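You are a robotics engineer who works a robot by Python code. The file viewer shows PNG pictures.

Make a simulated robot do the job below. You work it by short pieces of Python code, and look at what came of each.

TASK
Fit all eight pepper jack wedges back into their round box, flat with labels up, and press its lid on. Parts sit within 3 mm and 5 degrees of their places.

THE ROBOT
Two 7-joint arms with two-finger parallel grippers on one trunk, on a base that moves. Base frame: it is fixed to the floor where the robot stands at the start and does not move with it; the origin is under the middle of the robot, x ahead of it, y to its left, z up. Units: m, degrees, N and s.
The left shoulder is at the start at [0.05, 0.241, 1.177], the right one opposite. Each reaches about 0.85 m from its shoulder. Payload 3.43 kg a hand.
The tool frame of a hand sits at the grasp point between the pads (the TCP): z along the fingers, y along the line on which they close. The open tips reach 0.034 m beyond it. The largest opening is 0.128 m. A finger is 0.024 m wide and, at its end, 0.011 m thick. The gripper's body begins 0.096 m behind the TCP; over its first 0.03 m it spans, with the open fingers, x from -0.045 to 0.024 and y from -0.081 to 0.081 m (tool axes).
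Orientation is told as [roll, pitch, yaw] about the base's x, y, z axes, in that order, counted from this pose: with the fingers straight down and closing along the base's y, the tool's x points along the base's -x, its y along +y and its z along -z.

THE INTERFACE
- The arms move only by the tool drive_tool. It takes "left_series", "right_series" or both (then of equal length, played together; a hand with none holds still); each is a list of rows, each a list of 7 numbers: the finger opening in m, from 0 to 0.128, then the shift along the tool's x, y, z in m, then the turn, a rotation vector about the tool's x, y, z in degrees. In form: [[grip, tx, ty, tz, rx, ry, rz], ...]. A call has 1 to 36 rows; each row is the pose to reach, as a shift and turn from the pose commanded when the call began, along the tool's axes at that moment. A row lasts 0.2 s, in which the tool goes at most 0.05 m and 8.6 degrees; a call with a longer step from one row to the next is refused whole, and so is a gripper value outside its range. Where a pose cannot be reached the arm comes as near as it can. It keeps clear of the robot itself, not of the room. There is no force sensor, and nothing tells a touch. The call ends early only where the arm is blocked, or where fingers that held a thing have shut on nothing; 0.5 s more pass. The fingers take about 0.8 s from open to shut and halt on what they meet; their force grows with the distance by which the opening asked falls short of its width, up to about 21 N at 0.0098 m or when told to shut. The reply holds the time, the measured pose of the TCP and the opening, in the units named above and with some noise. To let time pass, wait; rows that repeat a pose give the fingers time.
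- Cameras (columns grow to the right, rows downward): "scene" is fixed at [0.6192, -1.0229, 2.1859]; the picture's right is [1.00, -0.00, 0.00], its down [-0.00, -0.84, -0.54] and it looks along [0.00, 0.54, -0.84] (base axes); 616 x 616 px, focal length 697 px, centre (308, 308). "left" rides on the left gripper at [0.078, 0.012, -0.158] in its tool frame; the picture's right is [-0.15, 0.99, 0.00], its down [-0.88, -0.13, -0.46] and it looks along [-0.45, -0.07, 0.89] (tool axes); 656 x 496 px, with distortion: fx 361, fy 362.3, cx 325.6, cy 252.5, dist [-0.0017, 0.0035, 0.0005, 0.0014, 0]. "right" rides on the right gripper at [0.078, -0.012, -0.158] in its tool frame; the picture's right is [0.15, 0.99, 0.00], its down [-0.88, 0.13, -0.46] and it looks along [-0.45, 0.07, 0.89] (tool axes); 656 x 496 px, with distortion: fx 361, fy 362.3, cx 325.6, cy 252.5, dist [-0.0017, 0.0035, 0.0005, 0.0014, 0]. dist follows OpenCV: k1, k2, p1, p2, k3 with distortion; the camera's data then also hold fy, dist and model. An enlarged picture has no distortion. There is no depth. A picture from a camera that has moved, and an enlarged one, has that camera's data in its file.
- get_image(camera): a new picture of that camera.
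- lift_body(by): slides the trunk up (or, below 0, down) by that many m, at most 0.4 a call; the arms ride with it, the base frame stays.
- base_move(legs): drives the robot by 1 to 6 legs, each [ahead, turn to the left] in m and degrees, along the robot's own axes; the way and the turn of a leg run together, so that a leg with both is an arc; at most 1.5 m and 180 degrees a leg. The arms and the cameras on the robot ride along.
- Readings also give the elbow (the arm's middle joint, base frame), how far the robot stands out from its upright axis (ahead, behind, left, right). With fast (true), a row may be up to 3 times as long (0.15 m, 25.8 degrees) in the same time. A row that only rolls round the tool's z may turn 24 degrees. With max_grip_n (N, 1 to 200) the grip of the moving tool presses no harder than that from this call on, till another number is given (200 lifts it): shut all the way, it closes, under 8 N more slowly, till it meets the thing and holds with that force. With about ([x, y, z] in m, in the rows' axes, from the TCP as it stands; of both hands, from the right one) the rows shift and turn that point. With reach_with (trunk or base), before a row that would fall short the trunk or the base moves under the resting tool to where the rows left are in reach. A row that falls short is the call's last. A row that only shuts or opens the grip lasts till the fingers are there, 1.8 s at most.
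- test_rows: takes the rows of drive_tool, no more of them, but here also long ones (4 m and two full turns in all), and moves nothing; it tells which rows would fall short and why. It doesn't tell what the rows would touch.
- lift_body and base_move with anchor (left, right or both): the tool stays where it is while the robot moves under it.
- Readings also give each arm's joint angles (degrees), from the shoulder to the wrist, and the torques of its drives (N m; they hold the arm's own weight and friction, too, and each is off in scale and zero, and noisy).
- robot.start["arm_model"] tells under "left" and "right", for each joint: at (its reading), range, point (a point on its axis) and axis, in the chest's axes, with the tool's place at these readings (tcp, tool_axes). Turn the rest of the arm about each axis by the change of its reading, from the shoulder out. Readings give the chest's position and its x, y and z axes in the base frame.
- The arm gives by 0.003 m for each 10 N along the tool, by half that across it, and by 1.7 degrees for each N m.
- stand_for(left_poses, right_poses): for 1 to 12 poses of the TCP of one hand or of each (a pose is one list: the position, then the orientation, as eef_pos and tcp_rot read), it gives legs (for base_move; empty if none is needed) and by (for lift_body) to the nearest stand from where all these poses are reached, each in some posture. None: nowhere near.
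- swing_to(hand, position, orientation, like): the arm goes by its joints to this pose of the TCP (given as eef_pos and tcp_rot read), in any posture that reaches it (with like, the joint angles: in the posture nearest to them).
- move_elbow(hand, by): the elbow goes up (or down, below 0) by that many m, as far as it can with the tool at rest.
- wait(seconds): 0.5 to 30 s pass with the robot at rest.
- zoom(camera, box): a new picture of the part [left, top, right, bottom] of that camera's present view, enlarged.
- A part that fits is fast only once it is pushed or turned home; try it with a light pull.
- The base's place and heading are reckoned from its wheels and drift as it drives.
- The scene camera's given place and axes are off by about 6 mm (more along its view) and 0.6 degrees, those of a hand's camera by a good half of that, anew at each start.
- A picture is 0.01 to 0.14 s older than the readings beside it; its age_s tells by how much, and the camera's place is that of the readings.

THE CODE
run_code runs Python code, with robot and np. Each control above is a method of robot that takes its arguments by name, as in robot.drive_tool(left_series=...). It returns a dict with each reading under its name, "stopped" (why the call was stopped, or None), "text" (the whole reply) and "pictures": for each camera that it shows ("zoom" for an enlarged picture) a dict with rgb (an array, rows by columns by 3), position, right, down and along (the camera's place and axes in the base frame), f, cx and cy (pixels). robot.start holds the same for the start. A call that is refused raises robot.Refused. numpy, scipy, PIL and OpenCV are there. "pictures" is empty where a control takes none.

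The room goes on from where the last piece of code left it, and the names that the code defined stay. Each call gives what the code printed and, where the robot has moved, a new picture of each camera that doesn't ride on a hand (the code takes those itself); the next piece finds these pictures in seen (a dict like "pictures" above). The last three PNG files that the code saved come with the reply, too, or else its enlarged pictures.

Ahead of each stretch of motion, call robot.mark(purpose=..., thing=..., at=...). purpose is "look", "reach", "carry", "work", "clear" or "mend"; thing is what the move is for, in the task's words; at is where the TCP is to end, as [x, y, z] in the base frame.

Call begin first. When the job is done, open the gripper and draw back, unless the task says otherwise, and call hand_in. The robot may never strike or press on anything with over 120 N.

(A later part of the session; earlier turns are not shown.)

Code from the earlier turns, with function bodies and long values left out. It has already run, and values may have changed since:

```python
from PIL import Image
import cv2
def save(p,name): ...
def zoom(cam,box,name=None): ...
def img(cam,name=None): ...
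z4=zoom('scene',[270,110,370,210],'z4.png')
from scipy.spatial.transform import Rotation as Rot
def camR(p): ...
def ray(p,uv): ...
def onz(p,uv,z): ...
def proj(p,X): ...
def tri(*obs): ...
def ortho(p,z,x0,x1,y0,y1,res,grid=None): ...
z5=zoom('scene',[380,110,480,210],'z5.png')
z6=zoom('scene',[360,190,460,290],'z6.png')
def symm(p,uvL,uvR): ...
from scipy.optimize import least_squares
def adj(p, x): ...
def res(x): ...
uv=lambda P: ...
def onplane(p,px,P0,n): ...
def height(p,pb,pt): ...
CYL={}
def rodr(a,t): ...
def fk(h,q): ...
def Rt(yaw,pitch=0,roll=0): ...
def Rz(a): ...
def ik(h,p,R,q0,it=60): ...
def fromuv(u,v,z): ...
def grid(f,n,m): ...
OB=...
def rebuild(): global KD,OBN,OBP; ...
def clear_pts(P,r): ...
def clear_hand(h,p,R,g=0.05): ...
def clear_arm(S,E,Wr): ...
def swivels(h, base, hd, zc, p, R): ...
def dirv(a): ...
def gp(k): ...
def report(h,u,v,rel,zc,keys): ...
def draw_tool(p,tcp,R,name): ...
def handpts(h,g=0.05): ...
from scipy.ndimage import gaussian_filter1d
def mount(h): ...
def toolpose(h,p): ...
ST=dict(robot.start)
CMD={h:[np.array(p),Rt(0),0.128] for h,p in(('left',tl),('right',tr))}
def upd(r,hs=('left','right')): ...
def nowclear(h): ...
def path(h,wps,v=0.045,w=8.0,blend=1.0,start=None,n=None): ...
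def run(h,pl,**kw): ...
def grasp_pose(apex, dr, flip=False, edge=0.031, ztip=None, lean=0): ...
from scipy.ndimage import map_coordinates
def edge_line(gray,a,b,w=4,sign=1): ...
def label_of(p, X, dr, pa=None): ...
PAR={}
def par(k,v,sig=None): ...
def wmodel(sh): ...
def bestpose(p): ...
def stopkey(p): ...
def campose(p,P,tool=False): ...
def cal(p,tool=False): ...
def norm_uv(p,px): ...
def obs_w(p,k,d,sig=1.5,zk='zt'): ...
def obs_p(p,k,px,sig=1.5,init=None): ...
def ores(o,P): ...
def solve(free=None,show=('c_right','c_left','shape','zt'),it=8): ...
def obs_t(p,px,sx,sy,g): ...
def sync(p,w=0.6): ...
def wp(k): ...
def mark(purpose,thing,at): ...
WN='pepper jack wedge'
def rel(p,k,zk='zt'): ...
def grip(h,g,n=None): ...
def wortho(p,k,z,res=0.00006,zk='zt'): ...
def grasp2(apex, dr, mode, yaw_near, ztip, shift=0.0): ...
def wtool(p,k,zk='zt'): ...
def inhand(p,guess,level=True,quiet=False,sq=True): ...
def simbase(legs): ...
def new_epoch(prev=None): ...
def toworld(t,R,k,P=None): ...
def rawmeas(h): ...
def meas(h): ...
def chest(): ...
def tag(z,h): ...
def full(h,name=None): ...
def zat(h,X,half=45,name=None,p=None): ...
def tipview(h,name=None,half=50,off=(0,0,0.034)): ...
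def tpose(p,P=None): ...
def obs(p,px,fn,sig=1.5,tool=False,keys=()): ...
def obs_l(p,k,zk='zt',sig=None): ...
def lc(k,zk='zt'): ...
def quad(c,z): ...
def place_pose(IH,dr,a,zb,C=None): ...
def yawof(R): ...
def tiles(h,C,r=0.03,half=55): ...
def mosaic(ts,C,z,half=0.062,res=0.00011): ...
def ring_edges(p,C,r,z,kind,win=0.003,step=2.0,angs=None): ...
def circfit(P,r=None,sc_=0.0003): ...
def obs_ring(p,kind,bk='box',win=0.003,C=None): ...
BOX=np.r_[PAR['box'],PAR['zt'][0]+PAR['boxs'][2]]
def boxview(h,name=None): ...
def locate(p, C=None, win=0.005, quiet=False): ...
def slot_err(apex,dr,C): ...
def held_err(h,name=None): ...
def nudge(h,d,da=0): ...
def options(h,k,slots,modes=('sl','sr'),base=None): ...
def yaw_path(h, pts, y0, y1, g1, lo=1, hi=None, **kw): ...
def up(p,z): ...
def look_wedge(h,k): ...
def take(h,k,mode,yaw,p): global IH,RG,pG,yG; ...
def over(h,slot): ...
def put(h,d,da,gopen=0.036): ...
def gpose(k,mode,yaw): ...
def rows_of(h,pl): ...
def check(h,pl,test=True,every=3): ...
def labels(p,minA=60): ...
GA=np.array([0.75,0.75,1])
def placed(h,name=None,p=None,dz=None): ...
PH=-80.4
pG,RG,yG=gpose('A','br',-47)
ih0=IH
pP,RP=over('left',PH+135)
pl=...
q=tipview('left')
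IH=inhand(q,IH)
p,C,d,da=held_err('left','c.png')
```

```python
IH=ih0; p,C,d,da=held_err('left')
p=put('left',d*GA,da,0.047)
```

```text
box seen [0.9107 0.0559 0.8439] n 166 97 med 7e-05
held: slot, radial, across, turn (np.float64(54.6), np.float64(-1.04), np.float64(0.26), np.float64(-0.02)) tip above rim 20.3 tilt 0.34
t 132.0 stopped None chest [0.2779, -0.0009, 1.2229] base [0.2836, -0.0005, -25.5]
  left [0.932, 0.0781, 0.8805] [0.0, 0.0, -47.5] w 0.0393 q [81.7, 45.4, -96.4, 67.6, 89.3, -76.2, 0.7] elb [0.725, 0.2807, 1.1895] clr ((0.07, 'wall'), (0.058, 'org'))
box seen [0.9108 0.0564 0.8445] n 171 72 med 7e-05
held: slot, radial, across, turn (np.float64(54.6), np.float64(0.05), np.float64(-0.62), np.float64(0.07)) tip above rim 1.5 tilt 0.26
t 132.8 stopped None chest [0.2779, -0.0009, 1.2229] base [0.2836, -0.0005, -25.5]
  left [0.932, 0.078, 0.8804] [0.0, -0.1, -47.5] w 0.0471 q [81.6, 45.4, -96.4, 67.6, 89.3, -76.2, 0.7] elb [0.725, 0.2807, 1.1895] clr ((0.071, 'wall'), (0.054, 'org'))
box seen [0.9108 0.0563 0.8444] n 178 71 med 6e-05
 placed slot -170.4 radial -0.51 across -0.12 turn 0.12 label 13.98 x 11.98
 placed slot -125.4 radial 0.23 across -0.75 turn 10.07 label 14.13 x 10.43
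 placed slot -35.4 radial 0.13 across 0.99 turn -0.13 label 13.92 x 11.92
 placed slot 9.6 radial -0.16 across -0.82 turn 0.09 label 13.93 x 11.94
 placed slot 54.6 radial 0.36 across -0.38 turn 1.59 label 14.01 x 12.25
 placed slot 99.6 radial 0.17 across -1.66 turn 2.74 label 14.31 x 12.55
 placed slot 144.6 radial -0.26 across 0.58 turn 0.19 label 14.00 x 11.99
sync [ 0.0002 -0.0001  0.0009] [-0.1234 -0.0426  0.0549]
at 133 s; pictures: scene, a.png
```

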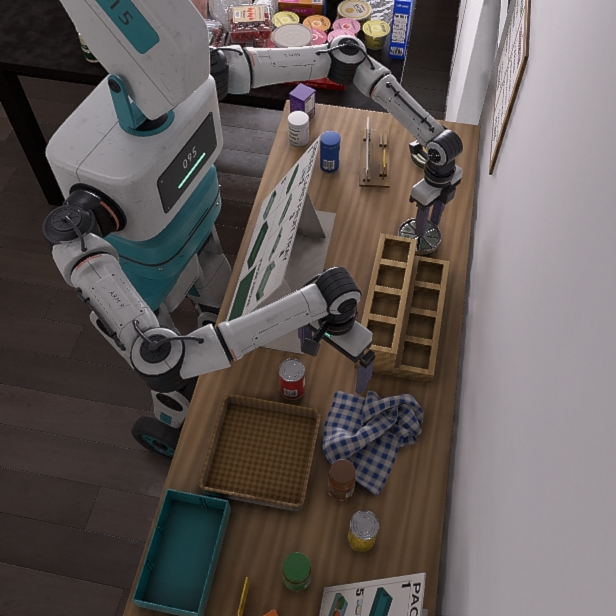

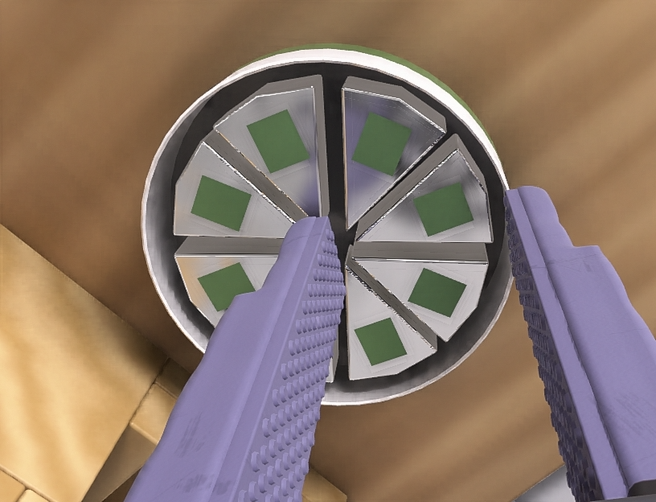

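```python
def labels(p,minA=60):
    im=cv2.GaussianBlur(p['rgb'].astype(np.float32),(0,0),1.0); m=((im[...,1]>im[...,0]*1.07+0.8)&(im[...,1]>im[...,2]*1.12+1)).astype(np.uint8)
    m=cv2.morphologyEx(m,cv2.MORPH_OPEN,np.ones((3,3))); gray=(im[...,1]-(im[...,0]+im[...,2])/2).astype(float); out=[]
    for c in cv2.findContours(m,cv2.RETR_LIST,cv2.CHAIN_APPROX_NONE)[0]:
        ar=cv2.contourArea(c)
        if ar<minA: continue
        hull=cv2.convexHull(c); q=cv2.approxPolyDP(hull,0.05*cv2.arcLength(hull,True),True)[:,0].astype(float)
        if len(q)!=4: continue
        if cv2.contourArea(q.astype(np.float32),True)<0: q=q[::-1]
        for w in(5,3):
            Ls=[edge_line(gray,q[i],q[(i+1)%4],w) for i in range(4)]; q=np.array([np.cross(Ls[i-1],Ls[i]) for i in range(4)]); q=q[:,:2]/q[:,2:]
        if np.isfinite(q).all(): out.append(q+0.5)
    return out
_=placed('left',p=p)
for zz in(0.834,0.838,0.842):
    P=np.array([onz(cal(z5),u,zz) for u in[(194,243),(215,192),(260,168),(312,162),(380,176),(430,212),(449,258),(430,307),(385,333),(330,340),(265,328),(215,293)]]); print(zz,circfit(P)[0])
P=np.array([onz(cal(z5),u,0.82) for u in[(190,280),(210,325),(260,360),(325,373),(385,364),(428,336)]]); print(circfit(P)[0])
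Image.fromarray(cv2.resize(z5['rgb'][140:400,170:470],None,fx=3,fy=3,interpolation=cv2.INTER_CUBIC)).save('a.png')
```

```text
box seen [0.9108 0.0563 0.8444] n 178 71 med 6e-05
 placed slot -170.4 radial -0.90 across -0.29 turn 3.14 label 12.69 x 8.08
 placed slot -125.4 radial -0.24 across 1.19 turn -7.00 label 11.71 x 9.07
 placed slot -35.4 radial 0.64 across 1.99 turn -2.85 label 11.91 x 8.96
 placed slot 9.6 radial 0.41 across -0.39 turn -2.47 label 11.49 x 7.88
 placed slot 54.6 radial 0.43 across 0.38 turn -1.53 label 13.20 x 9.44
 placed slot 99.6 radial 0.13 across -1.53 turn -4.31 label 13.37 x 9.45
 placed slot 144.6 radial 0.30 across 1.13 turn 2.04 label 12.46 x 9.92
0.834 [0.9775 0.3527 0.0556]
0.838 [0.9764 0.3487 0.0554]
0.842 [0.9754 0.3446 0.0553]
[0.9774 0.348  0.0564]
at 133 s; pictures: a.png
```

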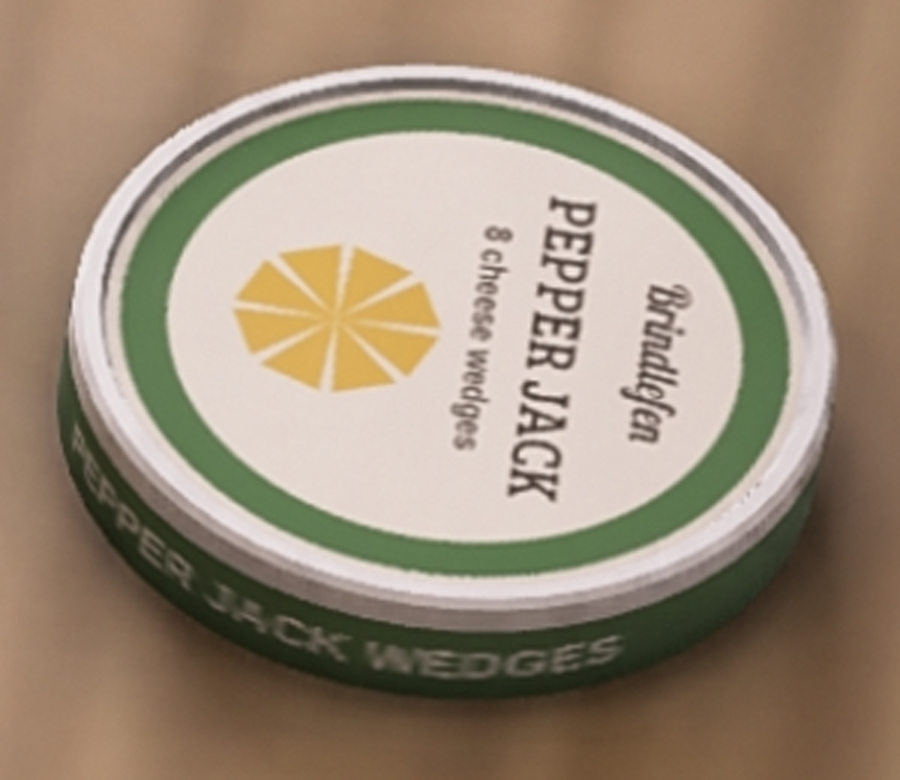

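```python
def labels(p,minA=60):
    im=cv2.GaussianBlur(p['rgb'].astype(np.float32),(0,0),1.0); m=((im[...,1]>im[...,0]*1.07+0.8)&(im[...,1]>im[...,2]*1.12+1)).astype(np.uint8)
    m=cv2.morphologyEx(m,cv2.MORPH_OPEN,np.ones((3,3))); gray=((im[...,0]+im[...,2])/2-im[...,1]).astype(float); out=[]
    for c in cv2.findContours(m,cv2.RETR_LIST,cv2.CHAIN_APPROX_NONE)[0]:
        if cv2.contourArea(c)<minA: continue
        hull=cv2.convexHull(c); q=cv2.approxPolyDP(hull,0.05*cv2.arcLength(hull,True),True)[:,0].astype(float)
        if len(q)!=4: continue
        if cv2.contourArea(q.astype(np.float32),True)<0: q=q[::-1]
        for w in(5,4):
            Ls=[edge_line(gray,q[i],q[(i+1)%4],w) for i in range(4)]; q=np.array([np.cross(Ls[i-1],Ls[i]) for i in range(4)]); q=q[:,:2]/q[:,2:]
        if np.isfinite(q).all(): out.append(q+0.5)
    return out
_,_,o=placed('left',p=p)
assert all(abs(e[3])<2.5 and np.hypot(e[1],e[2])<2.2 for e in o if abs(e[5]-12)<0.4)
LID=np.array([0.977,0.348,0.839]); YL=-88
pG=up(LID,0.82+0.005+0.034); mark('reach','lid',pG)
print(clear_hand('left',pG,Rt(YL),0.128),clear_hand('left',up(BOX,0.862),Rt(YL),0.128))
pl=yaw_path('left',[up(CMD['left'][0],0.92),up(LID,0.925),up(LID,0.90)],-47.5,YL,0.128,hi=2); check('left',pl,every=0)
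run('left',pl); LL=full('left','a.png'); LZ1=zat('left',LID,110,'b.png'); Zs=zat('scene',BOX,45,'c.png'); _=placed('scene',p=Zs)
```

```text
box seen [0.9108 0.0563 0.8444] n 178 71 med 6e-05
 placed slot -170.4 radial -0.51 across -0.12 turn 0.26 label 13.91 x 11.89
 placed slot -125.4 radial 0.23 across -0.73 turn 10.46 label 14.07 x 10.43
 placed slot -35.4 radial 0.13 across 0.98 turn -0.11 label 13.77 x 11.79
 placed slot 9.6 radial -0.17 across -0.83 turn 0.22 label 13.78 x 11.81
 placed slot 54.6 radial 0.33 across -0.47 turn 0.12 label 13.85 x 11.93
 placed slot 99.6 radial 0.07 across -1.46 turn 1.03 label 13.98 x 11.99
 placed slot 144.6 radial -0.25 across 0.58 turn 0.25 label 13.91 x 11.93
(0.047, 'wall') (0.037, 'org')
rows 11 worst arm (0.07, 'wall', 0) hand (0.047, 'wall', 9) q end [ 81.  63. -95.  45.  96. -78. -81.]
every row is in reach
t 135.4 stopped None chest [0.2779, -0.0009, 1.2234] base [0.2836, -0.0005, -25.5]
  left [0.9766, 0.3515, 0.9017] [-0.1, -0.1, -87.5] w 0.1258 q [80.7, 63.6, -93.9, 46.0, 95.6, -78.3, -79.9] elb [0.6802, 0.3739, 1.1966] clr ((0.081, 'wall'), (0.048, 'wall'))
box seen [0.91   0.0557 0.8435] n 183 109 med 5e-05
 placed slot -80.4 radial 0.82 across 1.36 turn -0.16 label 13.86 x 11.88
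 placed slot -35.4 radial 0.49 across 0.55 turn -0.20 label 13.91 x 11.92
 placed slot 9.6 radial -0.21 across -1.39 turn 0.64 label 13.88 x 11.92
 placed slot 54.6 radial -0.02 across -0.78 turn 0.02 label 13.88 x 11.96
 placed slot 99.6 radial -0.32 across -1.41 turn 0.71 label 13.92 x 11.92
 placed slot 144.6 radial -0.48 across 0.93 turn 0.43 label 13.88 x 11.90
 placed slot 189.6 radial -0.39 across -0.92 turn -12.36 label 14.20 x 8.85
at 135 s; pictures: scene, a.png, b.png, c.png
```

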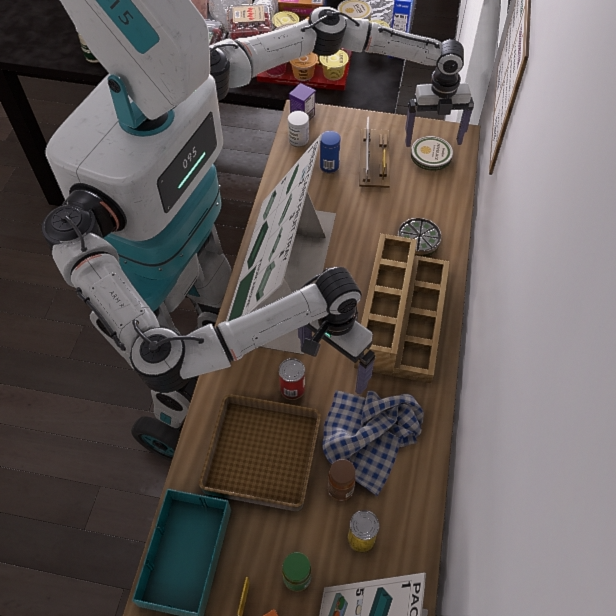

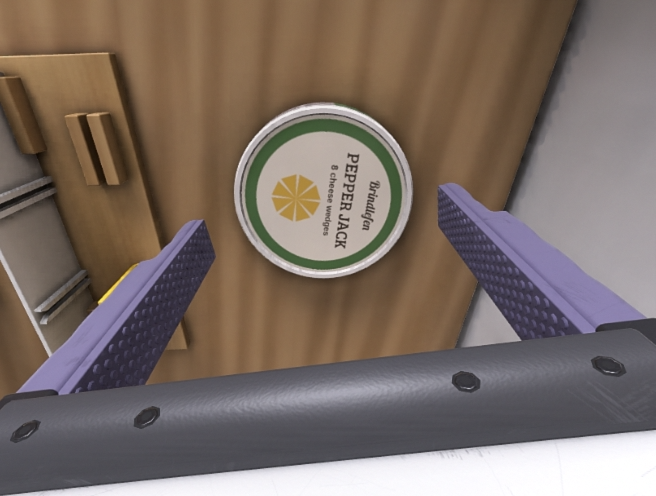

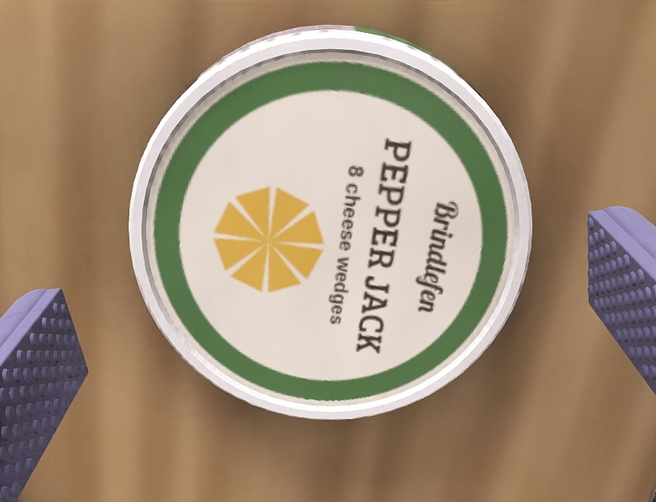

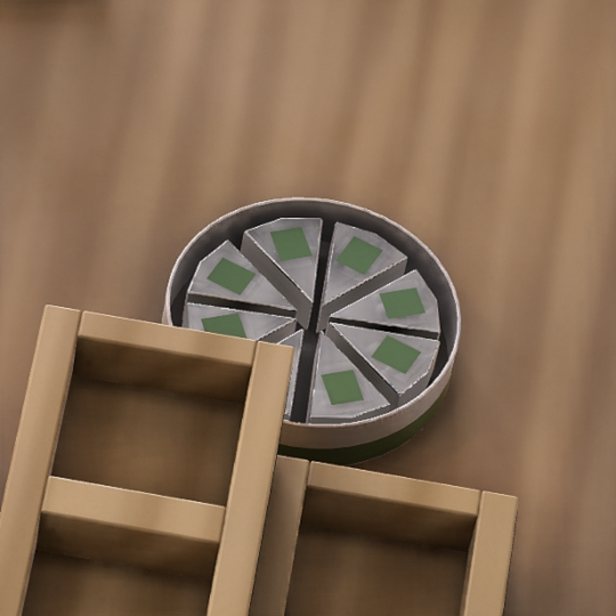

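```python
def green_ring(p,C,r=0.0435,win=0.004,pc=None):
    pc=pc or cal(p); im=p['rgb'].astype(float); ch=im[...,1]-(im[...,0]+im[...,2])/2; out=[]
    for a in range(0,360,2):
        t=np.arange(-win,win,0.00005); u=proj(pc,C+np.outer(r+t,dirv(a)))
        if u.min()<2 or u[:,0].max()>im.shape[1]-2 or u[:,1].max()>im.shape[0]-2: continue
        s_=lambda m:map_coordinates(m,[u[:,1]-.5,u[:,0]-.5],order=1); g=-np.gradient(gaussian_filter1d(s_(im[...,0]),2)); i=np.argmax(g)
        if s_(ch)[min(i+25,len(t)-1)]<12: continue
        w=np.clip(g-0.5*g[i],0,None)*(abs(np.arange(len(t))-i)<16); out.append(w@u/w.sum())
    return np.array(out)
def lidfit(ps,C,r=None):
    for win in(0.0045,0.0025):
        Ds=[(cal(p)['position'],np.array([ray(cal(p),u)[1] for u in green_ring(p,C,r or 0.0435,win)])) for p in ps]
        f=lambda x:np.concatenate([np.linalg.norm((o+D*((x[2]-o[2])/D[:,2:]))[:,:2]-x[:2],axis=1)-(r or x[3]) for o,D in Ds])
        s_=least_squares(f,np.r_[C,0.0435],loss='cauchy',f_scale=0.0003,x_scale=0.001); C=s_.x[:3]
    print('lid',s_.x,[len(D) for o,D in Ds],np.median(abs(s_.fun)).round(5)); return s_.x
x=lidfit([LZ1,z5],LID); RL=x[3]; LIDC=lidfit([LZ1],x[:3],RL)[:3]; lidfit([z5],x[:3],RL)
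px=ring_edges(LZ1,LIDC,0.0555,0.8385,'outer',0.003); print('outer',circfit(np.array([onz(cal(LZ1),u,0.8385) for u in px]))[0])
sync(LZ1,0.8)
```

```text
lid [0.977  0.3483 0.837  0.042 ] [180, 180] 0.00014
lid [0.9772 0.3483 0.837  0.0435] [180] 3e-05
lid [0.9768 0.3485 0.8369 0.0435] [180] 4e-05
outer [0.9772 0.3488 0.0553]
sync [-0.0011 -0.0015  0.0011] [-0.0815  0.0406  0.0654]
at 135 s; pictures: none, as the robot has not moved
```

```python
pG=up(LIDC,0.82+0.005+0.034)
run('left',path('left',[(pG+[0,0,0.02],Rt(YL),0.128),(pG,Rt(YL),0.128)],v=0.018))
def lid_in_hand(name=None,guess=None):
    f_=full('left'); t,R=tpose(f_); g=t+R@(np.array([0,0,0.022]) if guess is None else guess); q=zat('left',g,122,name,f_); x=lidfit([q],g,RL); l=R.T@(x[:3]-t); print('lid in tool',l); return l,q
l,q=lid_in_hand('a.png'); assert np.linalg.norm(l[:2])<0.003
sync(q,0.5); grip('left',0.10,10); l,q=lid_in_hand('b.png'); print(ST['left_joint torques'])
```

```text
t 136.9 stopped None chest [0.2779, -0.0009, 1.2234] base [0.2836, -0.0005, -25.5]
  left [0.9779, 0.3548, 0.8588] [-0.1, -0.1, -87.4] w 0.1258 q [74.5, 60.0, -92.6, 39.7, 97.6, -73.8, -83.0] elb [0.687, 0.3561, 1.1754] clr ((0.08, 'wall'), (0.047, 'wall'))
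lid [0.9771 0.3486 0.8383 0.0435] [180] 3e-05
lid in tool [-0.0007 -0.0007  0.0214]
sync [0.0006 0.0011 0.0007] [-0.0977 -0.0043  0.1709]
t 138.5 stopped None chest [0.2779, -0.0009, 1.2234] base [0.2836, -0.0005, -25.5]
  left [0.9779, 0.355, 0.8589] [0.0, 0.0, -87.4] w 0.1104 q [74.5, 60.1, -92.6, 39.7, 97.6, -73.8, -83.0] elb [0.687, 0.3561, 1.1754] clr ((0.081, 'wall'), (0.055, 'wall'))
lid [0.9779 0.3487 0.8383 0.0435] [180] 3e-05
lid in tool [-0.0009  0.0001  0.0214]
[11.02, 3.22, 3.95, -1.19, 0.04, -0.19, -0.17]
at 139 s; pictures: scene, a.png, b.png
```

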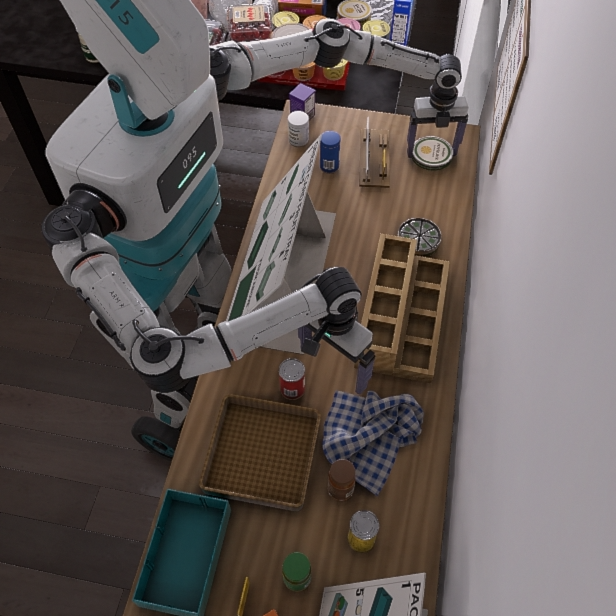

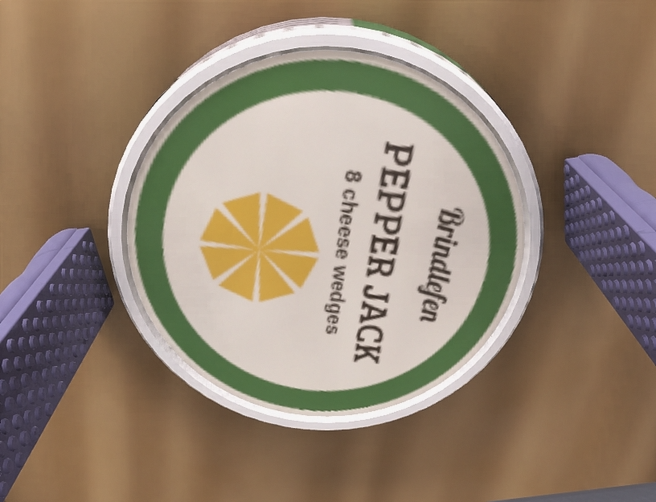

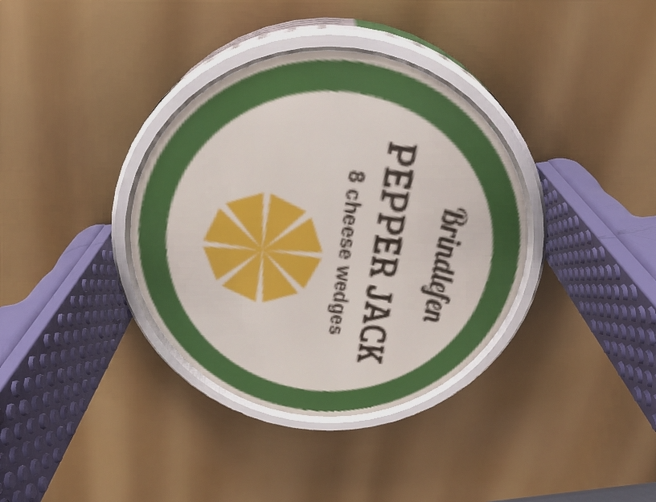

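```python
LH=l.copy(); BOX=locate(Zs); BOX=np.r_[(BOX[:2]+PAR['box'])/2,0.8434]; print(BOX)
pB=up(BOX-Rt(YL)@LH,0.859+0.0295); mark('carry','lid',up(pB,0.869))
pl=path('left',[(up(pG,0.905),Rt(YL),0.10),(up(pB,0.905),Rt(YL),0.10),(pB,Rt(YL),0.10)],v=0.035); check('left',pl,every=0); run('left',pl)
def lid_state(n1='a.png',n2='b.png'):
    l,q=lid_in_hand(n1,LH); t,R=tpose(q); X=t+R@l; zs=zat('scene',BOX+[0,0,0.005],45,n2); x=lidfit([zs],X,RL)[:3]; o=cal(zs)['position']
    zc_=CMD['left'][0][2]-l[2]
    print('hand says',X-BOX,'cmd says',CMD['left'][0]+CMD['left'][1]@l-BOX,'scene says',x-BOX,'scene at hand z',o+(x-o)*((X[2]+zc_)/2-0.0005-o[2])/(x[2]-o[2])-BOX,'torques',ST['left_joint torques']); return zs
zs=lid_state(); LF=full('left','c.png')
```

```text
box seen [0.91   0.0557 0.8435] n 183 109 med 5e-05
[0.91   0.0557 0.8434]
rows 14 worst arm (0.081, 'wall', 0) hand (0.041, 'org', 13) q end [ 82.  46. -95.  74.  88. -78. -34.]
every row is in reach
t 141.6 stopped None chest [0.2777, -0.0006, 1.2218] base [0.2836, -0.0005, -25.5]
  left [0.9131, 0.0601, 0.8863] [0.1, 0.0, -87.8] w 0.1104 q [83.5, 45.8, -97.8, 73.5, 89.0, -76.7, -34.0] elb [0.7236, 0.2841, 1.1926] clr ((0.086, 'wall'), (0.039, 'org'))
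lid [0.9106 0.0549 0.865  0.0435] [180] 4e-05
lid in tool [-0.0009  0.0001  0.0215]
lid [0.9098 0.0555 0.865  0.0435] [165] 3e-05
hand says [ 0.0006 -0.0009  0.0216] cmd says [-0.     -0.      0.0236] scene says [-0.0002 -0.0003  0.0216] scene at hand z [-0.0003 -0.0007  0.0221] torques [13.58, 1.33, 6.27, -0.15, 0.04, -0.11, -0.17]
at 142 s; pictures: scene, a.png, b.png, c.png
```

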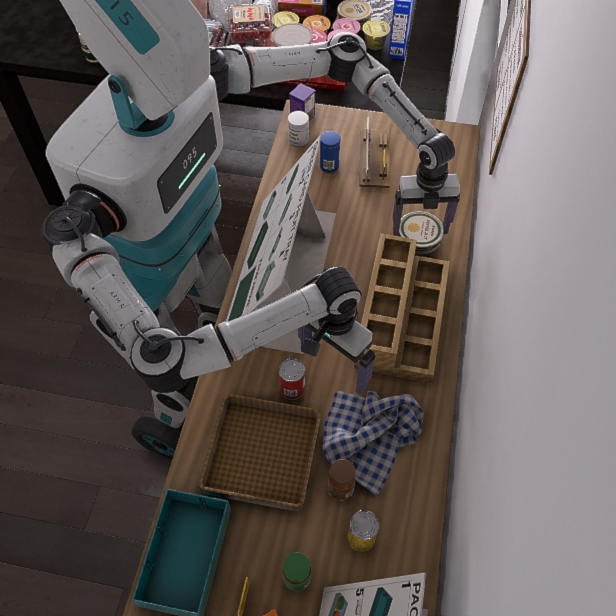

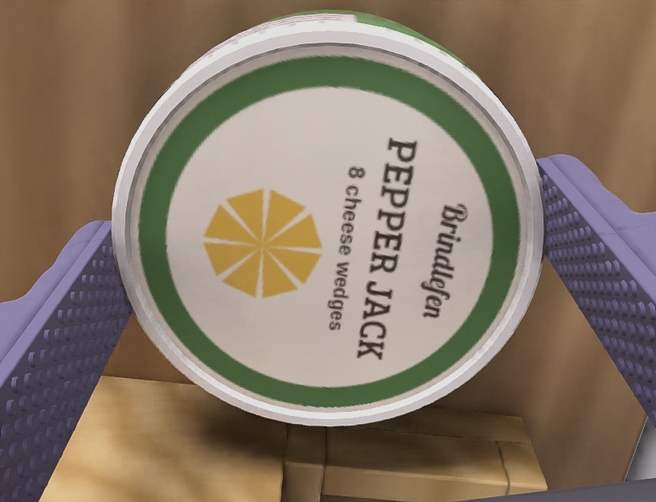

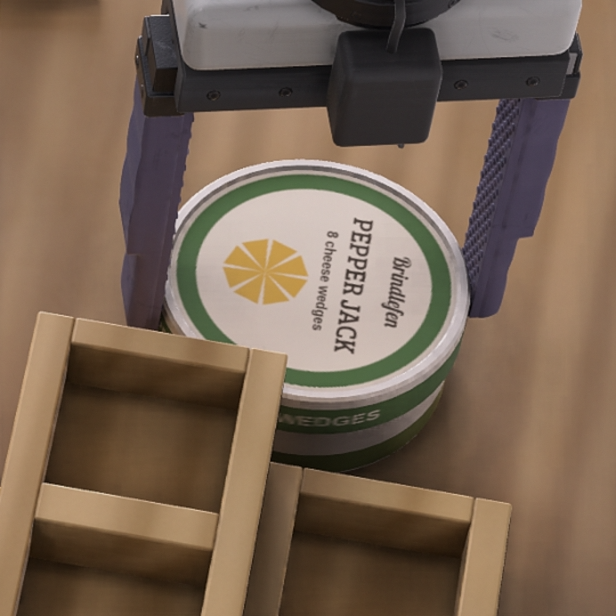

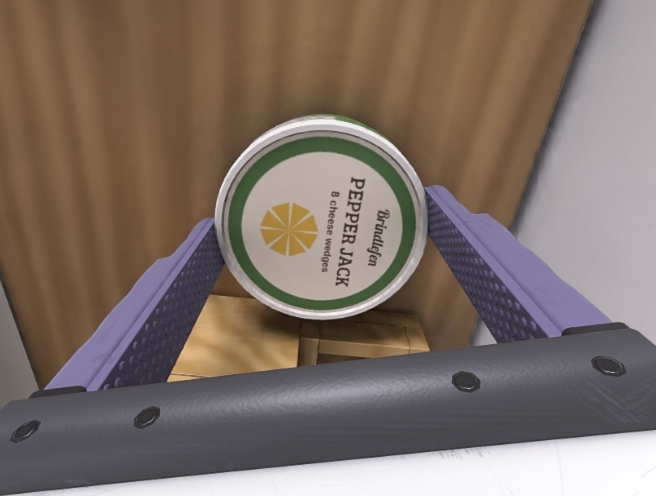

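```python
mark('work','lid',up(pB,0.866))
p0,R0_,g=CMD['left']; run('left',path('left',[(p0+[0,0.0004,-0.015],R0_,g)],v=0.004))
zs=lid_state()
```

```text
t 143.1 stopped None chest [0.2774, -0.0006, 1.2218] base [0.2836, -0.0005, -25.5]
  left [0.9111, 0.0633, 0.8723] [0.1, 0.1, -87.8] w 0.1101 q [81.8, 45.6, -97.9, 72.9, 88.4, -75.1, -34.3] elb [0.7233, 0.285, 1.1866] clr ((0.088, 'wall'), (0.042, 'org'))
lid [0.9094 0.0586 0.8562 0.0435] [180] 0.00068
lid in tool [0.0003 0.0005 0.0169]
lid [0.9094 0.0622 0.8508 0.0435] [109] 0.00041
hand says [-0.0006  0.0029  0.0128] cmd says [0.0004 0.0016 0.0132] scene says [-0.0006  0.0065  0.0074] scene at hand z [-0.0017  0.0023  0.0125] torques [13.14, 0.67, 6.14, -0.63, 0.0, -0.1, -0.23]
at 143 s; pictures: scene, a.png, b.png
```

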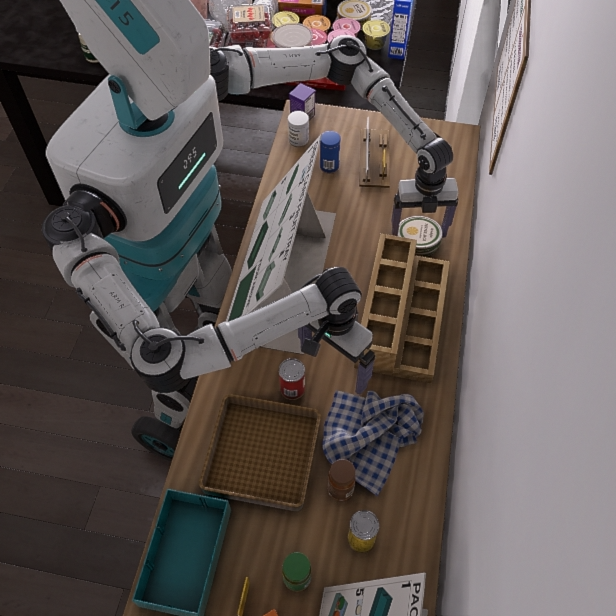

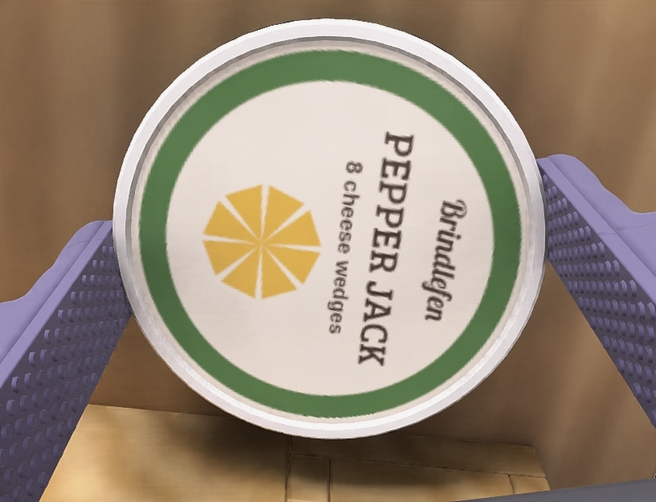

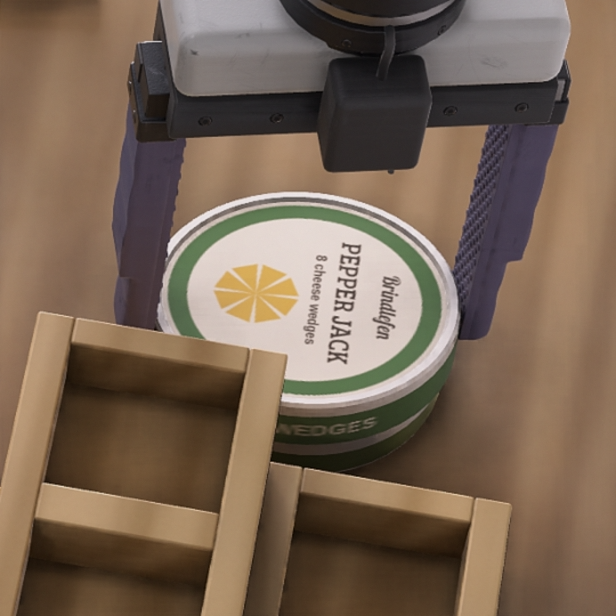

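```python
def lidpose(ps,C,tilt=(0,0)):
    x=np.r_[C,tilt]
    for win in(0.005,0.003,0.002):
        Ds=[]
        for p in ps:
            pc=cal(p); Rl=Rot.from_rotvec([x[3],x[4],0],degrees=True).as_matrix(); pl_=dict(pc); pl_['position']=Rl.T@(pc['position']-x[:3])
            for k in('right','down','along'): pl_[k]=Rl.T@pc[k]
            Ds.append((pc['position'],np.array([ray(pc,u)[1] for u in green_ring(p,np.zeros(3),RL,win,pl_)])))
        def f(x):
            Rl=Rot.from_rotvec([x[3],x[4],0],degrees=True).as_matrix(); r=[]
            for o,D in Ds:
                o=Rl.T@(o-x[:3]); D=D@Rl; r.append(np.linalg.norm((o-D*(o[2]/D[:,2:]))[:,:2],axis=1)-RL)
            return np.concatenate(r)
        s_=least_squares(f,x,loss='cauchy',f_scale=0.0005,x_scale=[.001]*3+[1,1]); x=s_.x
    print('lid rel box',x[:3]-BOX,'tilt about x,y',x[3:].round(2),[len(D) for o,D in Ds],np.median(abs(s_.fun)).round(5)); return x
q=zat('left',BOX+[0,0,0.01],122)
for ps in([q],[zs],[q,zs]): x=lidpose(ps,BOX+[0,0.002,0.009],(-8,0))
z=zoom('scene',[390,215,460,285],'a.png'); Zb=zoom('scene',[360,190,460,290])
im=np.vstack([z6['rgb'][330:430,320:520],Zb['rgb'][330:430,320:520]]); Image.fromarray(cv2.resize(np.clip(255*(im/255.)**0.6,0,255).astype(np.uint8),None,fx=4,fy=4,interpolation=cv2.INTER_CUBIC)).save('b.png')
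print(tpose(q)[0]-BOX,CMD['left'][0]-BOX)
```

```text
lid rel box [-0.0011  0.0025  0.0091] tilt about x,y [-7.   -1.63] [180] 3e-05
lid rel box [-0.0011  0.0037  0.0059] tilt about x,y [-6.79 -1.55] [156] 2e-05
lid rel box [-0.0014  0.002   0.0081] tilt about x,y [-7.09 -1.47] [180, 156] 0.00016
[-0.0011  0.0025  0.0297] [-0.0001  0.0013  0.0301]
at 143 s; pictures: a.png, b.png
```

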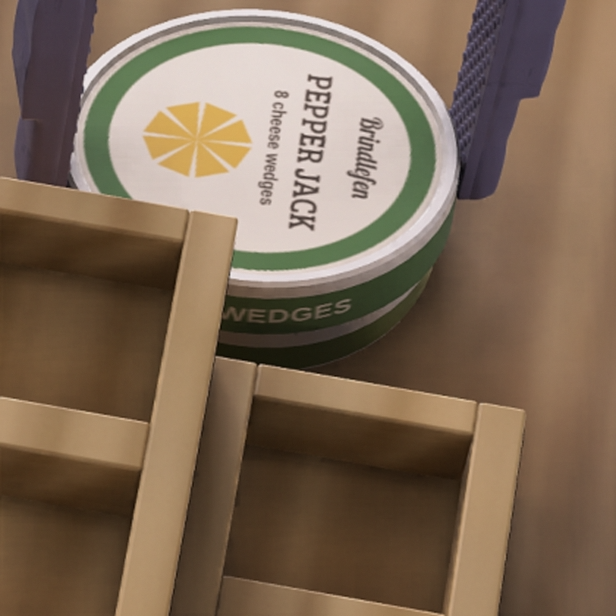

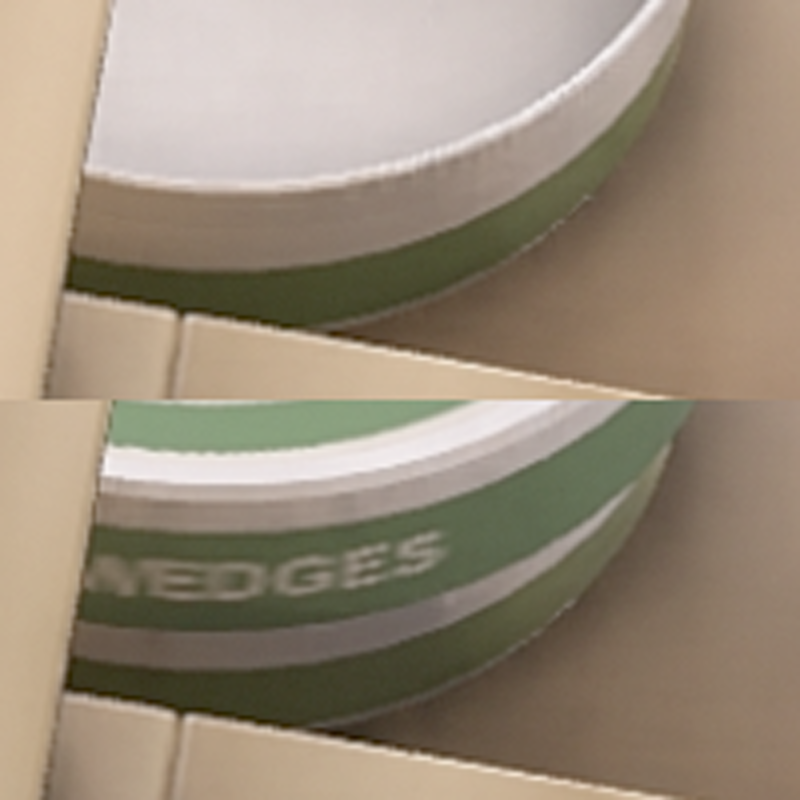

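```python
p0,R0_,g=CMD['left']; Lc=p0+np.array([-0.0003,-0.0003,-0.0212])   # lid centre, in commanded coordinates
dR=Rot.from_rotvec([7.0,0.8,0],degrees=True).as_matrix(); sh=np.array([0.0008,-0.0016,-0.0042])
p1=Lc+sh+dR@(p0-Lc); mark('mend','lid',p1)
pl=path('left',[(p1,dR@R0_,g)],w=1.8); check('left',pl,every=0); run('left',pl)
def lid_now(tilt=(0,0),dz=0.005):
    q=zat('left',BOX+[0,0,0.008],122,'a.png'); zs=zat('scene',BOX+[0,0,0.0],45,'b.png')
    for ps in([q],[zs],[q,zs]): x=lidpose(ps,BOX+[0,0,dz],tilt)
    t,R=tpose(q); print('tcp',t-BOX,'cmd',CMD['left'][0]-BOX,'torques',ST['left_joint torques'])
    Zb=zoom('scene',[360,190,460,290]); im=np.vstack([z6['rgb'][330:430,320:520],Zb['rgb'][330:430,320:520]])
    Image.fromarray(cv2.resize(np.clip(255*(im/255.)**0.6,0,255).astype(np.uint8),None,fx=4,fy=4,interpolation=cv2.INTER_CUBIC)).save('c.png'); return x
x=lid_now((-2,0))
```

```text
rows 7 worst arm (0.075, 'wall', 5) hand (0.033, 'org', 6) q end [  83.   39. -100.   67.   87.  -80.  -33.]
every row is in reach
t 144.7 stopped None chest [0.2776, -0.0006, 1.2218] base [0.2836, -0.0005, -25.5]
  left [0.9136, 0.0578, 0.8688] [-0.5, 6.9, -87.8] w 0.1101 q [82.2, 39.5, -99.8, 67.3, 86.6, -80.1, -33.0] elb [0.7289, 0.2485, 1.1816] clr ((0.075, 'wall'), (0.033, 'org'))
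lid rel box [-0.0002 -0.      0.0038] tilt about x,y [ 0.26 -0.8 ] [180] 4e-05
lid rel box [0.0003 0.0019 0.0013] tilt about x,y [ 0.32 -0.79] [146] 2e-05
lid rel box [-0.0002 -0.      0.0037] tilt about x,y [ 0.16 -0.76] [180, 146] 4e-05
tcp [ 0.0001 -0.0025  0.0243] cmd [ 0.001  -0.0029  0.0258] torques [14.43, 0.55, 5.79, -0.6, -0.13, -0.26, -0.14]
at 145 s; pictures: scene, a.png, b.png, c.png
```

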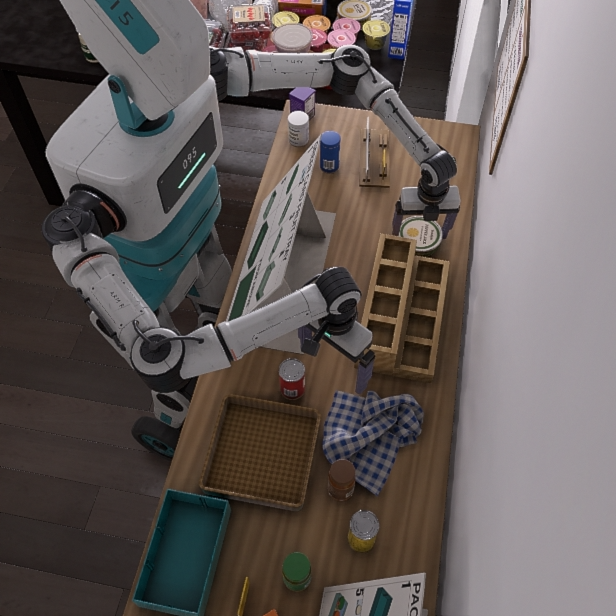

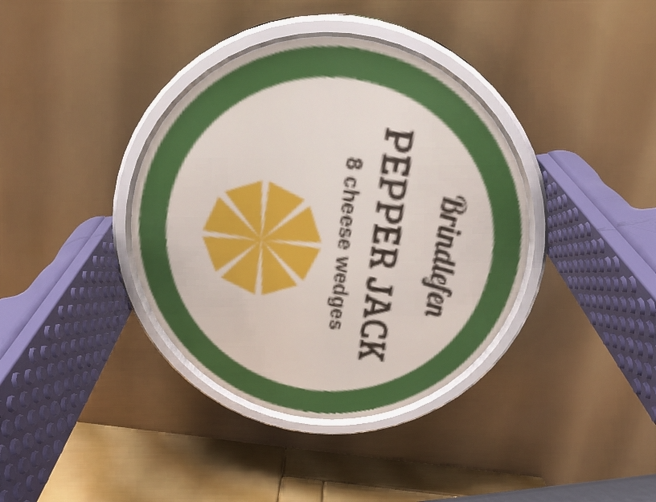

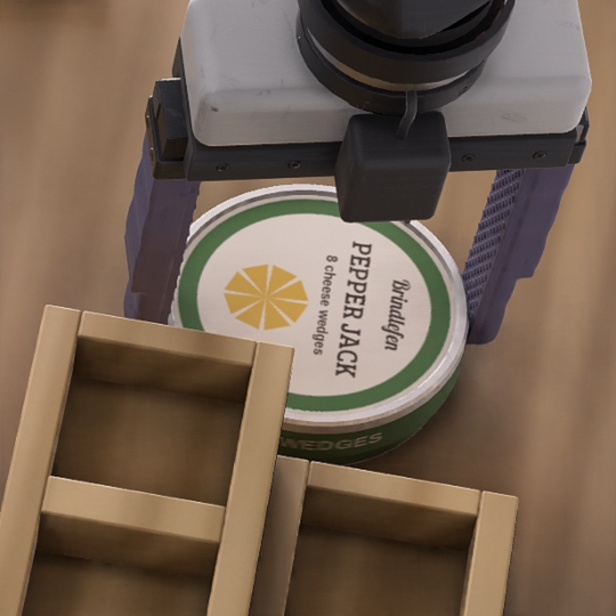

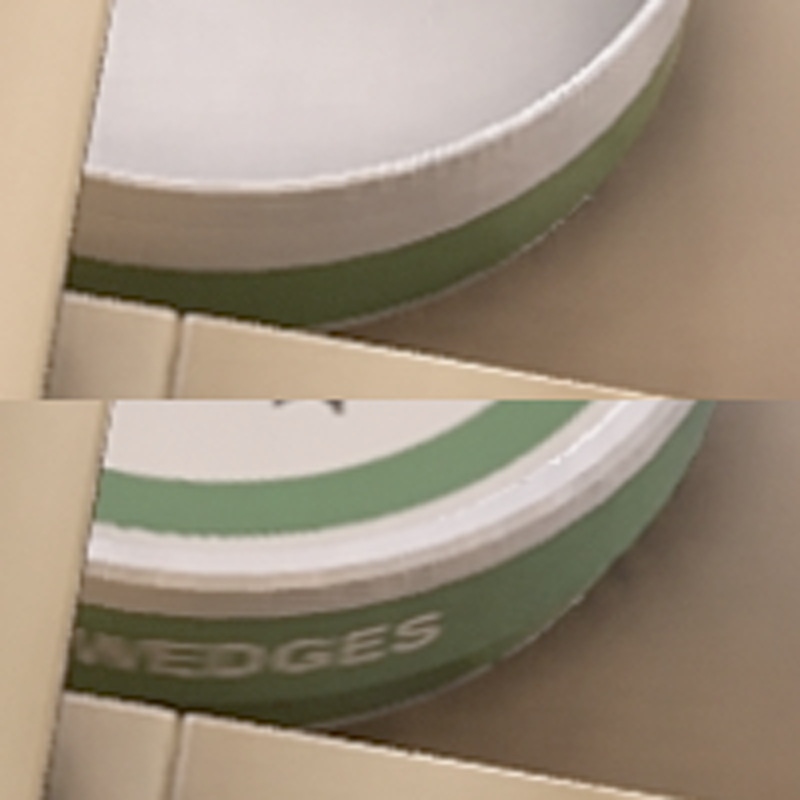

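```python
p0,R0_,g=CMD['left']; PZ=p0.copy(); mark('work','lid',p0+[0,0,-0.007])
run('left',path('left',[(p0+[-0.0004,0,-0.007],Rot.from_rotvec([0,0.5,0],degrees=True).as_matrix()@R0_,g)],v=0.002),max_grip_n=18)
x=lid_now(dz=0.002)
```

```text
t 146.3 stopped None chest [0.276, -0.0001, 1.2219] base [0.2836, -0.0005, -25.5]
  left [0.9131, 0.0577, 0.8662] [-1.1, 7.3, -87.9] w 0.11 q [81.8, 38.7, -99.6, 65.8, 86.9, -80.5, -33.8] elb [0.7283, 0.2481, 1.1819] clr ((0.073, 'wall'), (0.032, 'org'))
lid rel box [-0.0005 -0.0005  0.0022] tilt about x,y [ 0.33 -0.21] [180] 3e-05
lid rel box [-0.      0.0016 -0.0009] tilt about x,y [ 0.46 -0.28] [144] 2e-05
lid rel box [-0.0006 -0.0006  0.0019] tilt about x,y [ 0.21 -0.2 ] [180, 144] 6e-05
tcp [ 0.     -0.0031  0.0227] cmd [ 0.0006 -0.0029  0.0188] torques [10.34, 0.69, 4.35, -0.78, 0.01, 0.3, -0.21]
at 146 s; pictures: scene, a.png, b.png, c.png
```

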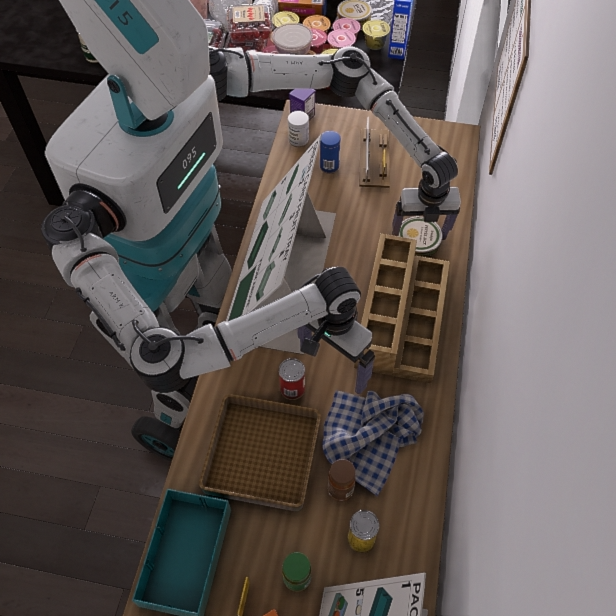

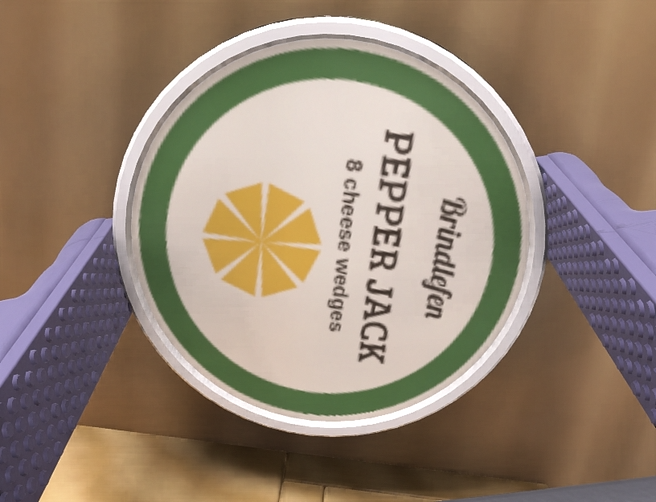

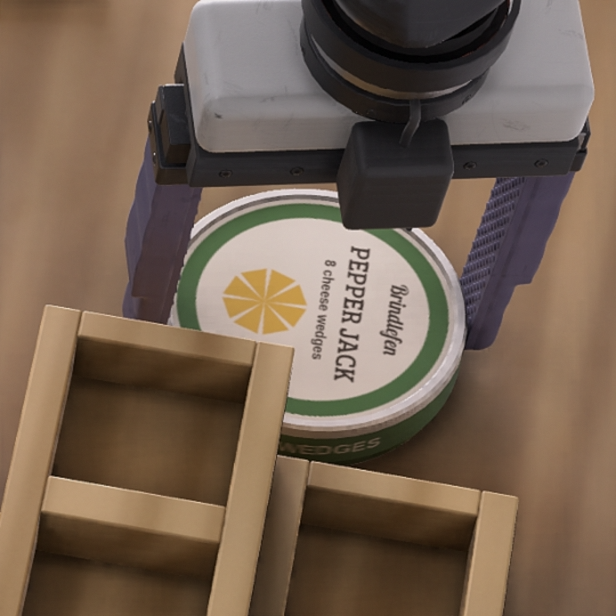

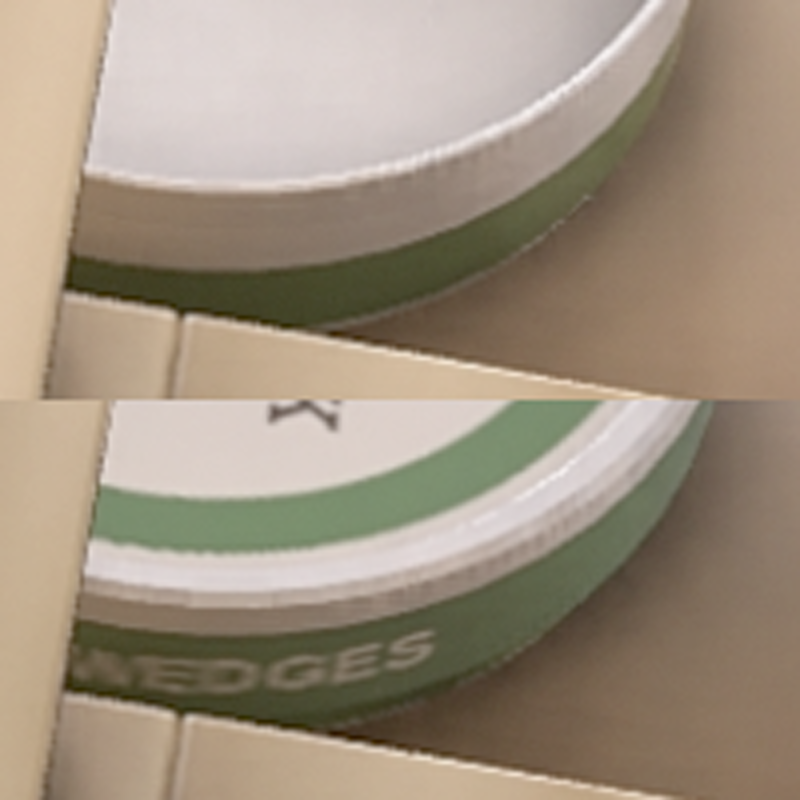

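```python
def run(h,pl,tol=0.006,**kw):
    r=robot.drive_tool(**{h+'_series':rows_of(h,pl)},**kw); CMD[h]=list(pl[-1]); upd(r,(h,)); err=np.linalg.norm(meas(h)[0]-CMD[h][0])
    if r['stopped'] or err>tol: print(r['text']); raise RuntimeError('short %.4f'%err)
    return r
p0,R0_,g=CMD['left']; run('left',path('left',[(p0+[0,0,-0.004],R0_,g)],v=0.002),tol=0.012)
x=lid_now(dz=0.002)
```

```text
t 147.4 stopped None chest [0.2755, -0.0002, 1.2219] base [0.2836, -0.0005, -25.5]
  left [0.9131, 0.0575, 0.8659] [-0.9, 7.1, -87.9] w 0.1101 q [81.7, 38.7, -99.5, 65.8, 86.8, -80.4, -33.8] elb [0.7283, 0.2481, 1.1819] clr ((0.074, 'wall'), (0.032, 'org'))
lid rel box [-0.0007 -0.0006  0.0022] tilt about x,y [ 0.14 -0.34] [180] 4e-05
lid rel box [ 0.0001  0.0013 -0.0009] tilt about x,y [ 0.38 -0.24] [144] 2e-05
lid rel box [-0.0006 -0.0008  0.0018] tilt about x,y [ 0.15 -0.06] [180, 144] 7e-05
tcp [-0.0002 -0.0031  0.0226] cmd [ 0.0006 -0.0029  0.0148] torques [7.16, 0.03, 2.94, 0.38, 0.18, 0.74, -0.07]
at 147 s; pictures: scene, a.png, b.png, c.png
```

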